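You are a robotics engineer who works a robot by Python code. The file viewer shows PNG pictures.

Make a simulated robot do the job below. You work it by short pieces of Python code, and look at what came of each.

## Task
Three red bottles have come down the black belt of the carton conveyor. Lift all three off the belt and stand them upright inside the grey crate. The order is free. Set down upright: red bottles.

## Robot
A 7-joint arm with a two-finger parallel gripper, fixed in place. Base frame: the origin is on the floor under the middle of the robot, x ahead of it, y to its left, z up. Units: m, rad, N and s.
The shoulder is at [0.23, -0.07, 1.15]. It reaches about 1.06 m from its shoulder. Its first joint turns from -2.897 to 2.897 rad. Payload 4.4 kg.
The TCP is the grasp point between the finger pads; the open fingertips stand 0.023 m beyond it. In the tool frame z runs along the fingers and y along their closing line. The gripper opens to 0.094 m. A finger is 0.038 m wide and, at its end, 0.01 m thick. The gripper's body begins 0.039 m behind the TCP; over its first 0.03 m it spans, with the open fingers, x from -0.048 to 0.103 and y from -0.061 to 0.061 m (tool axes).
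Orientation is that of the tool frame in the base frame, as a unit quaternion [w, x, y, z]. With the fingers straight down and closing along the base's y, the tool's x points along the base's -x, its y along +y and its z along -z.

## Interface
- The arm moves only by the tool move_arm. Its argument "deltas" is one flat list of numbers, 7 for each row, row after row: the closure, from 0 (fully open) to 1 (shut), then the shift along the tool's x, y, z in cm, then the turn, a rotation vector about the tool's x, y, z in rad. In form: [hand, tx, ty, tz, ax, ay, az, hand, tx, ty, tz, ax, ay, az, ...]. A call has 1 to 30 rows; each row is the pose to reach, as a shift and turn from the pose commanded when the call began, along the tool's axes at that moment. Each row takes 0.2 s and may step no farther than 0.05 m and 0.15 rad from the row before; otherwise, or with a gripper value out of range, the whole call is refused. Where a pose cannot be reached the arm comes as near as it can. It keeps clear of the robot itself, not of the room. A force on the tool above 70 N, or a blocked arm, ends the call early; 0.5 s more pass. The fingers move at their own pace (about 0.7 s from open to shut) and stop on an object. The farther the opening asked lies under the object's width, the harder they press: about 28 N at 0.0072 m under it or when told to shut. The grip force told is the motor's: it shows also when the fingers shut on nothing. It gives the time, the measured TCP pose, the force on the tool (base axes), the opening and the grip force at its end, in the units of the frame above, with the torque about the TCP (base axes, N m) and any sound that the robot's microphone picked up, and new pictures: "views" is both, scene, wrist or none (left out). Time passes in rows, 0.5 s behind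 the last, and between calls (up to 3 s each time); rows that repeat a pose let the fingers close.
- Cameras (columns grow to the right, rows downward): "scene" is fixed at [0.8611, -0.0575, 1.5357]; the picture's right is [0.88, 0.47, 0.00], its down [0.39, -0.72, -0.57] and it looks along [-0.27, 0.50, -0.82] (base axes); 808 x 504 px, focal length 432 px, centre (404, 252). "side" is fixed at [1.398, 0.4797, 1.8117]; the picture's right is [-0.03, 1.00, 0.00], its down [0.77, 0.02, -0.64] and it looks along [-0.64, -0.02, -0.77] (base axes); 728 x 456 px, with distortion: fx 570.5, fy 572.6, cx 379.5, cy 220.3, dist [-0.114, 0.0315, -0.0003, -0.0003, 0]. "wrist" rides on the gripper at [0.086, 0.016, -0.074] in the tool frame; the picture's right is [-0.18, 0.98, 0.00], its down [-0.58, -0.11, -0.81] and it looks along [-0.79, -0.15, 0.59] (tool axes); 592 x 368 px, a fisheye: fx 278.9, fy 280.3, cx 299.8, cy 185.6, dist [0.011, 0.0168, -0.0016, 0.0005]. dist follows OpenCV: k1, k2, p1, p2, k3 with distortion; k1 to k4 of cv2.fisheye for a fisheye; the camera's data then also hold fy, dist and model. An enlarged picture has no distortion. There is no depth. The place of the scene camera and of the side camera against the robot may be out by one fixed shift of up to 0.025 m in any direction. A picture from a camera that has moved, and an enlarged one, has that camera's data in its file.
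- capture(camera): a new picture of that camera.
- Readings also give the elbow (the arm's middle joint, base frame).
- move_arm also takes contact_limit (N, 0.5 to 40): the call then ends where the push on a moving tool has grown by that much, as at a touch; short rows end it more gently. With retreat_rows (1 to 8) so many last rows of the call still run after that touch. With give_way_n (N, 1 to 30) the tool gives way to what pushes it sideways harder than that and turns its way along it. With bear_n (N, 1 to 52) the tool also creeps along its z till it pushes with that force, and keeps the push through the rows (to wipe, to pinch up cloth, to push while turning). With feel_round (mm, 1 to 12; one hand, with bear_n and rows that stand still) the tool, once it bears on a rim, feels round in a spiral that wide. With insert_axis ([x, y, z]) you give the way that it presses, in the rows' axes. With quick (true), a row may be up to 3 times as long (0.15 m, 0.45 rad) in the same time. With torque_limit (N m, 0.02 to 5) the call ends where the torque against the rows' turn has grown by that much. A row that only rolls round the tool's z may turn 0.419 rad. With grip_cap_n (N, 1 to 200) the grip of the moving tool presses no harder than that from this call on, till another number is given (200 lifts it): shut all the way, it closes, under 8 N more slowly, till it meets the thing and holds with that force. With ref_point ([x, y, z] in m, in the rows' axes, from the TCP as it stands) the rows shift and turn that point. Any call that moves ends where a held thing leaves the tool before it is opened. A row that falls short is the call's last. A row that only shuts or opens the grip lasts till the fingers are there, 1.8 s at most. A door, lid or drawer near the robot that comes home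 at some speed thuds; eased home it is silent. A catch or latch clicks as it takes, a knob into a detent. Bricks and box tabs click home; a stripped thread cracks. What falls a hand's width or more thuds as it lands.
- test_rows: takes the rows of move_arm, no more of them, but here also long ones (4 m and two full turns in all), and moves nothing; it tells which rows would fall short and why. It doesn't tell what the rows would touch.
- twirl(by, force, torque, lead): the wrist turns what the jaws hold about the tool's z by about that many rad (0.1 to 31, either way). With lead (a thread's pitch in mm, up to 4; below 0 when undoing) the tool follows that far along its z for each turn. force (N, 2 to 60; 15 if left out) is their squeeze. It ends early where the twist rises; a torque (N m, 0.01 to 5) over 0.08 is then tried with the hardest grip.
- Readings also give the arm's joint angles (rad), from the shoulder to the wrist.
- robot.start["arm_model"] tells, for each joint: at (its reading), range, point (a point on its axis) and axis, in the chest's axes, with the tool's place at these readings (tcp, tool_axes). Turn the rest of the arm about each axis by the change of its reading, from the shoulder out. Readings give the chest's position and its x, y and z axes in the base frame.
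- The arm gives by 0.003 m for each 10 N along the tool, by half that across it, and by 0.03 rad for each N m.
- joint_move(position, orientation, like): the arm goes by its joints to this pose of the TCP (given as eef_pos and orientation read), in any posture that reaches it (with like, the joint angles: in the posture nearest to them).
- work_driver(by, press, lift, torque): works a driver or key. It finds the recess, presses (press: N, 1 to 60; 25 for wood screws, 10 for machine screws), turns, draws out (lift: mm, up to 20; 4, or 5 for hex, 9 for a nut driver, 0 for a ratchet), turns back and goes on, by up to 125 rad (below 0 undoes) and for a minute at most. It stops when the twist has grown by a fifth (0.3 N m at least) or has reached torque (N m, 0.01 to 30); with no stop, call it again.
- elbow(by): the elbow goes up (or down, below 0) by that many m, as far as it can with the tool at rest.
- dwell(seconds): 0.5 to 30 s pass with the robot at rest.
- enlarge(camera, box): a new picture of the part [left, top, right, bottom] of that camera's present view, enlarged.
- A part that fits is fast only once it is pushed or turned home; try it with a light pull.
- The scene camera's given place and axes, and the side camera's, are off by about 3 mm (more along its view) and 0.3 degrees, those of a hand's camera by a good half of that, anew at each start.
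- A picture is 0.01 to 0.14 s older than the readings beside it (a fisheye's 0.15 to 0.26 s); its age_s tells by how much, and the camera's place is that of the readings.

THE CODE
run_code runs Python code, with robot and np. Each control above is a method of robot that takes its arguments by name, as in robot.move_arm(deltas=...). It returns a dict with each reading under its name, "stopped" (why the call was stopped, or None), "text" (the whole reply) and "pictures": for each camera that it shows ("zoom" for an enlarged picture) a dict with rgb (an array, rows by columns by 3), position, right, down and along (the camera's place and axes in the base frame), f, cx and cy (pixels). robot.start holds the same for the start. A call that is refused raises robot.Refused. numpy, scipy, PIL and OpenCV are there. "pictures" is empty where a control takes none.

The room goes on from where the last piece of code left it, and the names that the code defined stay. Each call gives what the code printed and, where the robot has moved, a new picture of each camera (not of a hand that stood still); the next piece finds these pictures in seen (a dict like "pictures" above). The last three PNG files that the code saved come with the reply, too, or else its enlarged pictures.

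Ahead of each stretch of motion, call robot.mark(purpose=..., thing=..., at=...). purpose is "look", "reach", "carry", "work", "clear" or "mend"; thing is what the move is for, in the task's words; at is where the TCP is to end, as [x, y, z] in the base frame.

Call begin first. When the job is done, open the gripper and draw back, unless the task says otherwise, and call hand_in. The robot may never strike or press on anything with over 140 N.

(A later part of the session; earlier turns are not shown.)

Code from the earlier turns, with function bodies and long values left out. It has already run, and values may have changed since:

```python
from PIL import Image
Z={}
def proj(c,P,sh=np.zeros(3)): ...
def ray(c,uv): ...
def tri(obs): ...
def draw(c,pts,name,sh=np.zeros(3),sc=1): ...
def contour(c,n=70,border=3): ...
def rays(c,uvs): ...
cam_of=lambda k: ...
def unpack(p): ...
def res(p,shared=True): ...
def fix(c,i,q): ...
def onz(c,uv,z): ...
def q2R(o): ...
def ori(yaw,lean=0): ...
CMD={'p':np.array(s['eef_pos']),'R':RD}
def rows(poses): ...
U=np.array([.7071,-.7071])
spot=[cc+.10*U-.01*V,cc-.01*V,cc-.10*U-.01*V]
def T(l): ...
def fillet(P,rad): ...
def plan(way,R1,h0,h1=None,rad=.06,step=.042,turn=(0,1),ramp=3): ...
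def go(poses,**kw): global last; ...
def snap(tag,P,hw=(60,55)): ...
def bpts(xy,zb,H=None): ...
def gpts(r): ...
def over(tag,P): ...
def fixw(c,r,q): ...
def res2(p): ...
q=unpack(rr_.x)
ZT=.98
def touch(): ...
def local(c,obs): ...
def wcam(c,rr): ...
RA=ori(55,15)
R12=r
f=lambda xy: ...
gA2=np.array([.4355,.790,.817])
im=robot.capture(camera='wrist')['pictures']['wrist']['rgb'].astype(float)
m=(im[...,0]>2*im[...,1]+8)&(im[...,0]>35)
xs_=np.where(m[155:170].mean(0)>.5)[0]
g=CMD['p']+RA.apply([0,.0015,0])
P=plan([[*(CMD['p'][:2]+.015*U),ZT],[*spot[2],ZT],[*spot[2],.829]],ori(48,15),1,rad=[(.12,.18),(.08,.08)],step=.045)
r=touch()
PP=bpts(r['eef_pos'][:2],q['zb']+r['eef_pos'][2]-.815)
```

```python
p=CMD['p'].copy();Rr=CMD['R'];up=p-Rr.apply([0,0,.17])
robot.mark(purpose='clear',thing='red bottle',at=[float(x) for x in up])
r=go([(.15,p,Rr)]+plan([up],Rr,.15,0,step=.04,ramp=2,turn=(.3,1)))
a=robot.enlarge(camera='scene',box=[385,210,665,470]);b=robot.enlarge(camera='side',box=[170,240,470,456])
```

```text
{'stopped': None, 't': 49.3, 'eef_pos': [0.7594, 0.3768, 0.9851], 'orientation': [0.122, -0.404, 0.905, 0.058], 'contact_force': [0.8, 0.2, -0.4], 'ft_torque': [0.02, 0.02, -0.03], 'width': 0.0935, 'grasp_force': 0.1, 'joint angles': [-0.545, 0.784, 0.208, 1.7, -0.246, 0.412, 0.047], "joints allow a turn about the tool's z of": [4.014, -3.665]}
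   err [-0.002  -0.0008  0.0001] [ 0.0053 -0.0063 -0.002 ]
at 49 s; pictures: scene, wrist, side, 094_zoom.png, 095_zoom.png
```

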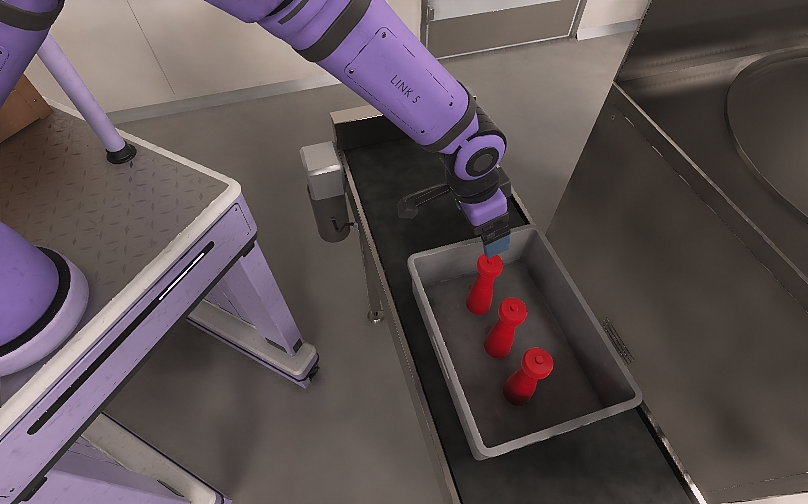

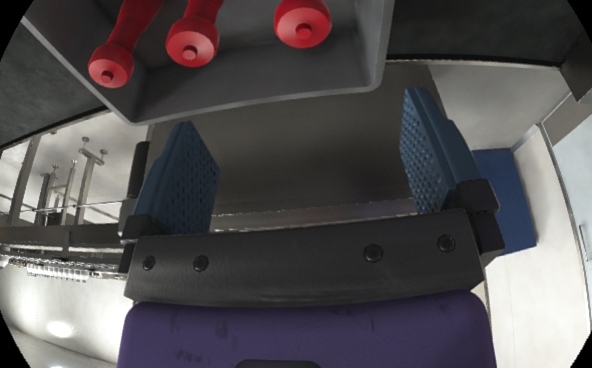

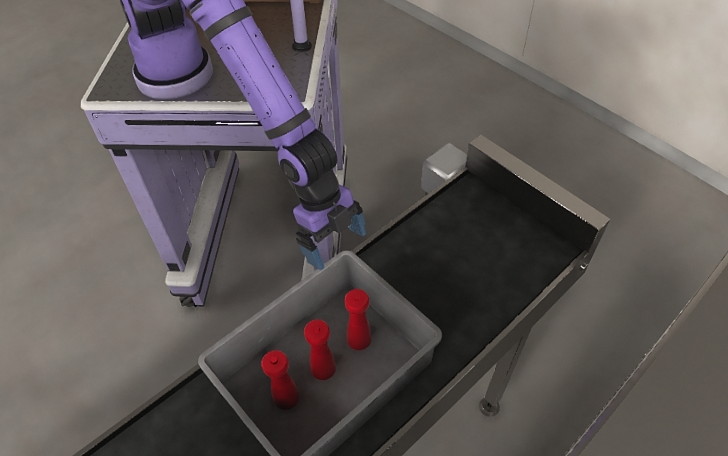

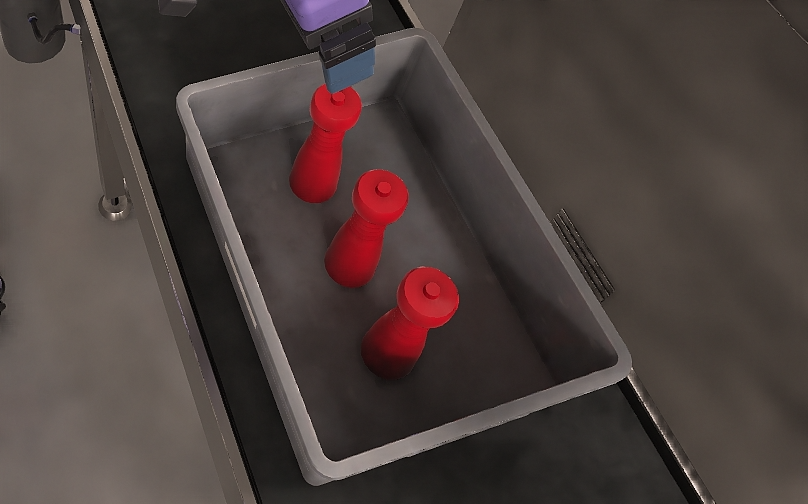

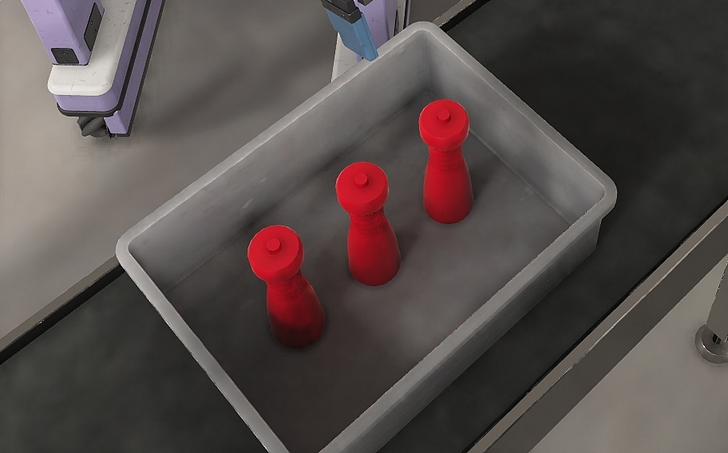

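Request:
hand_in()

```text
Handed in.
```

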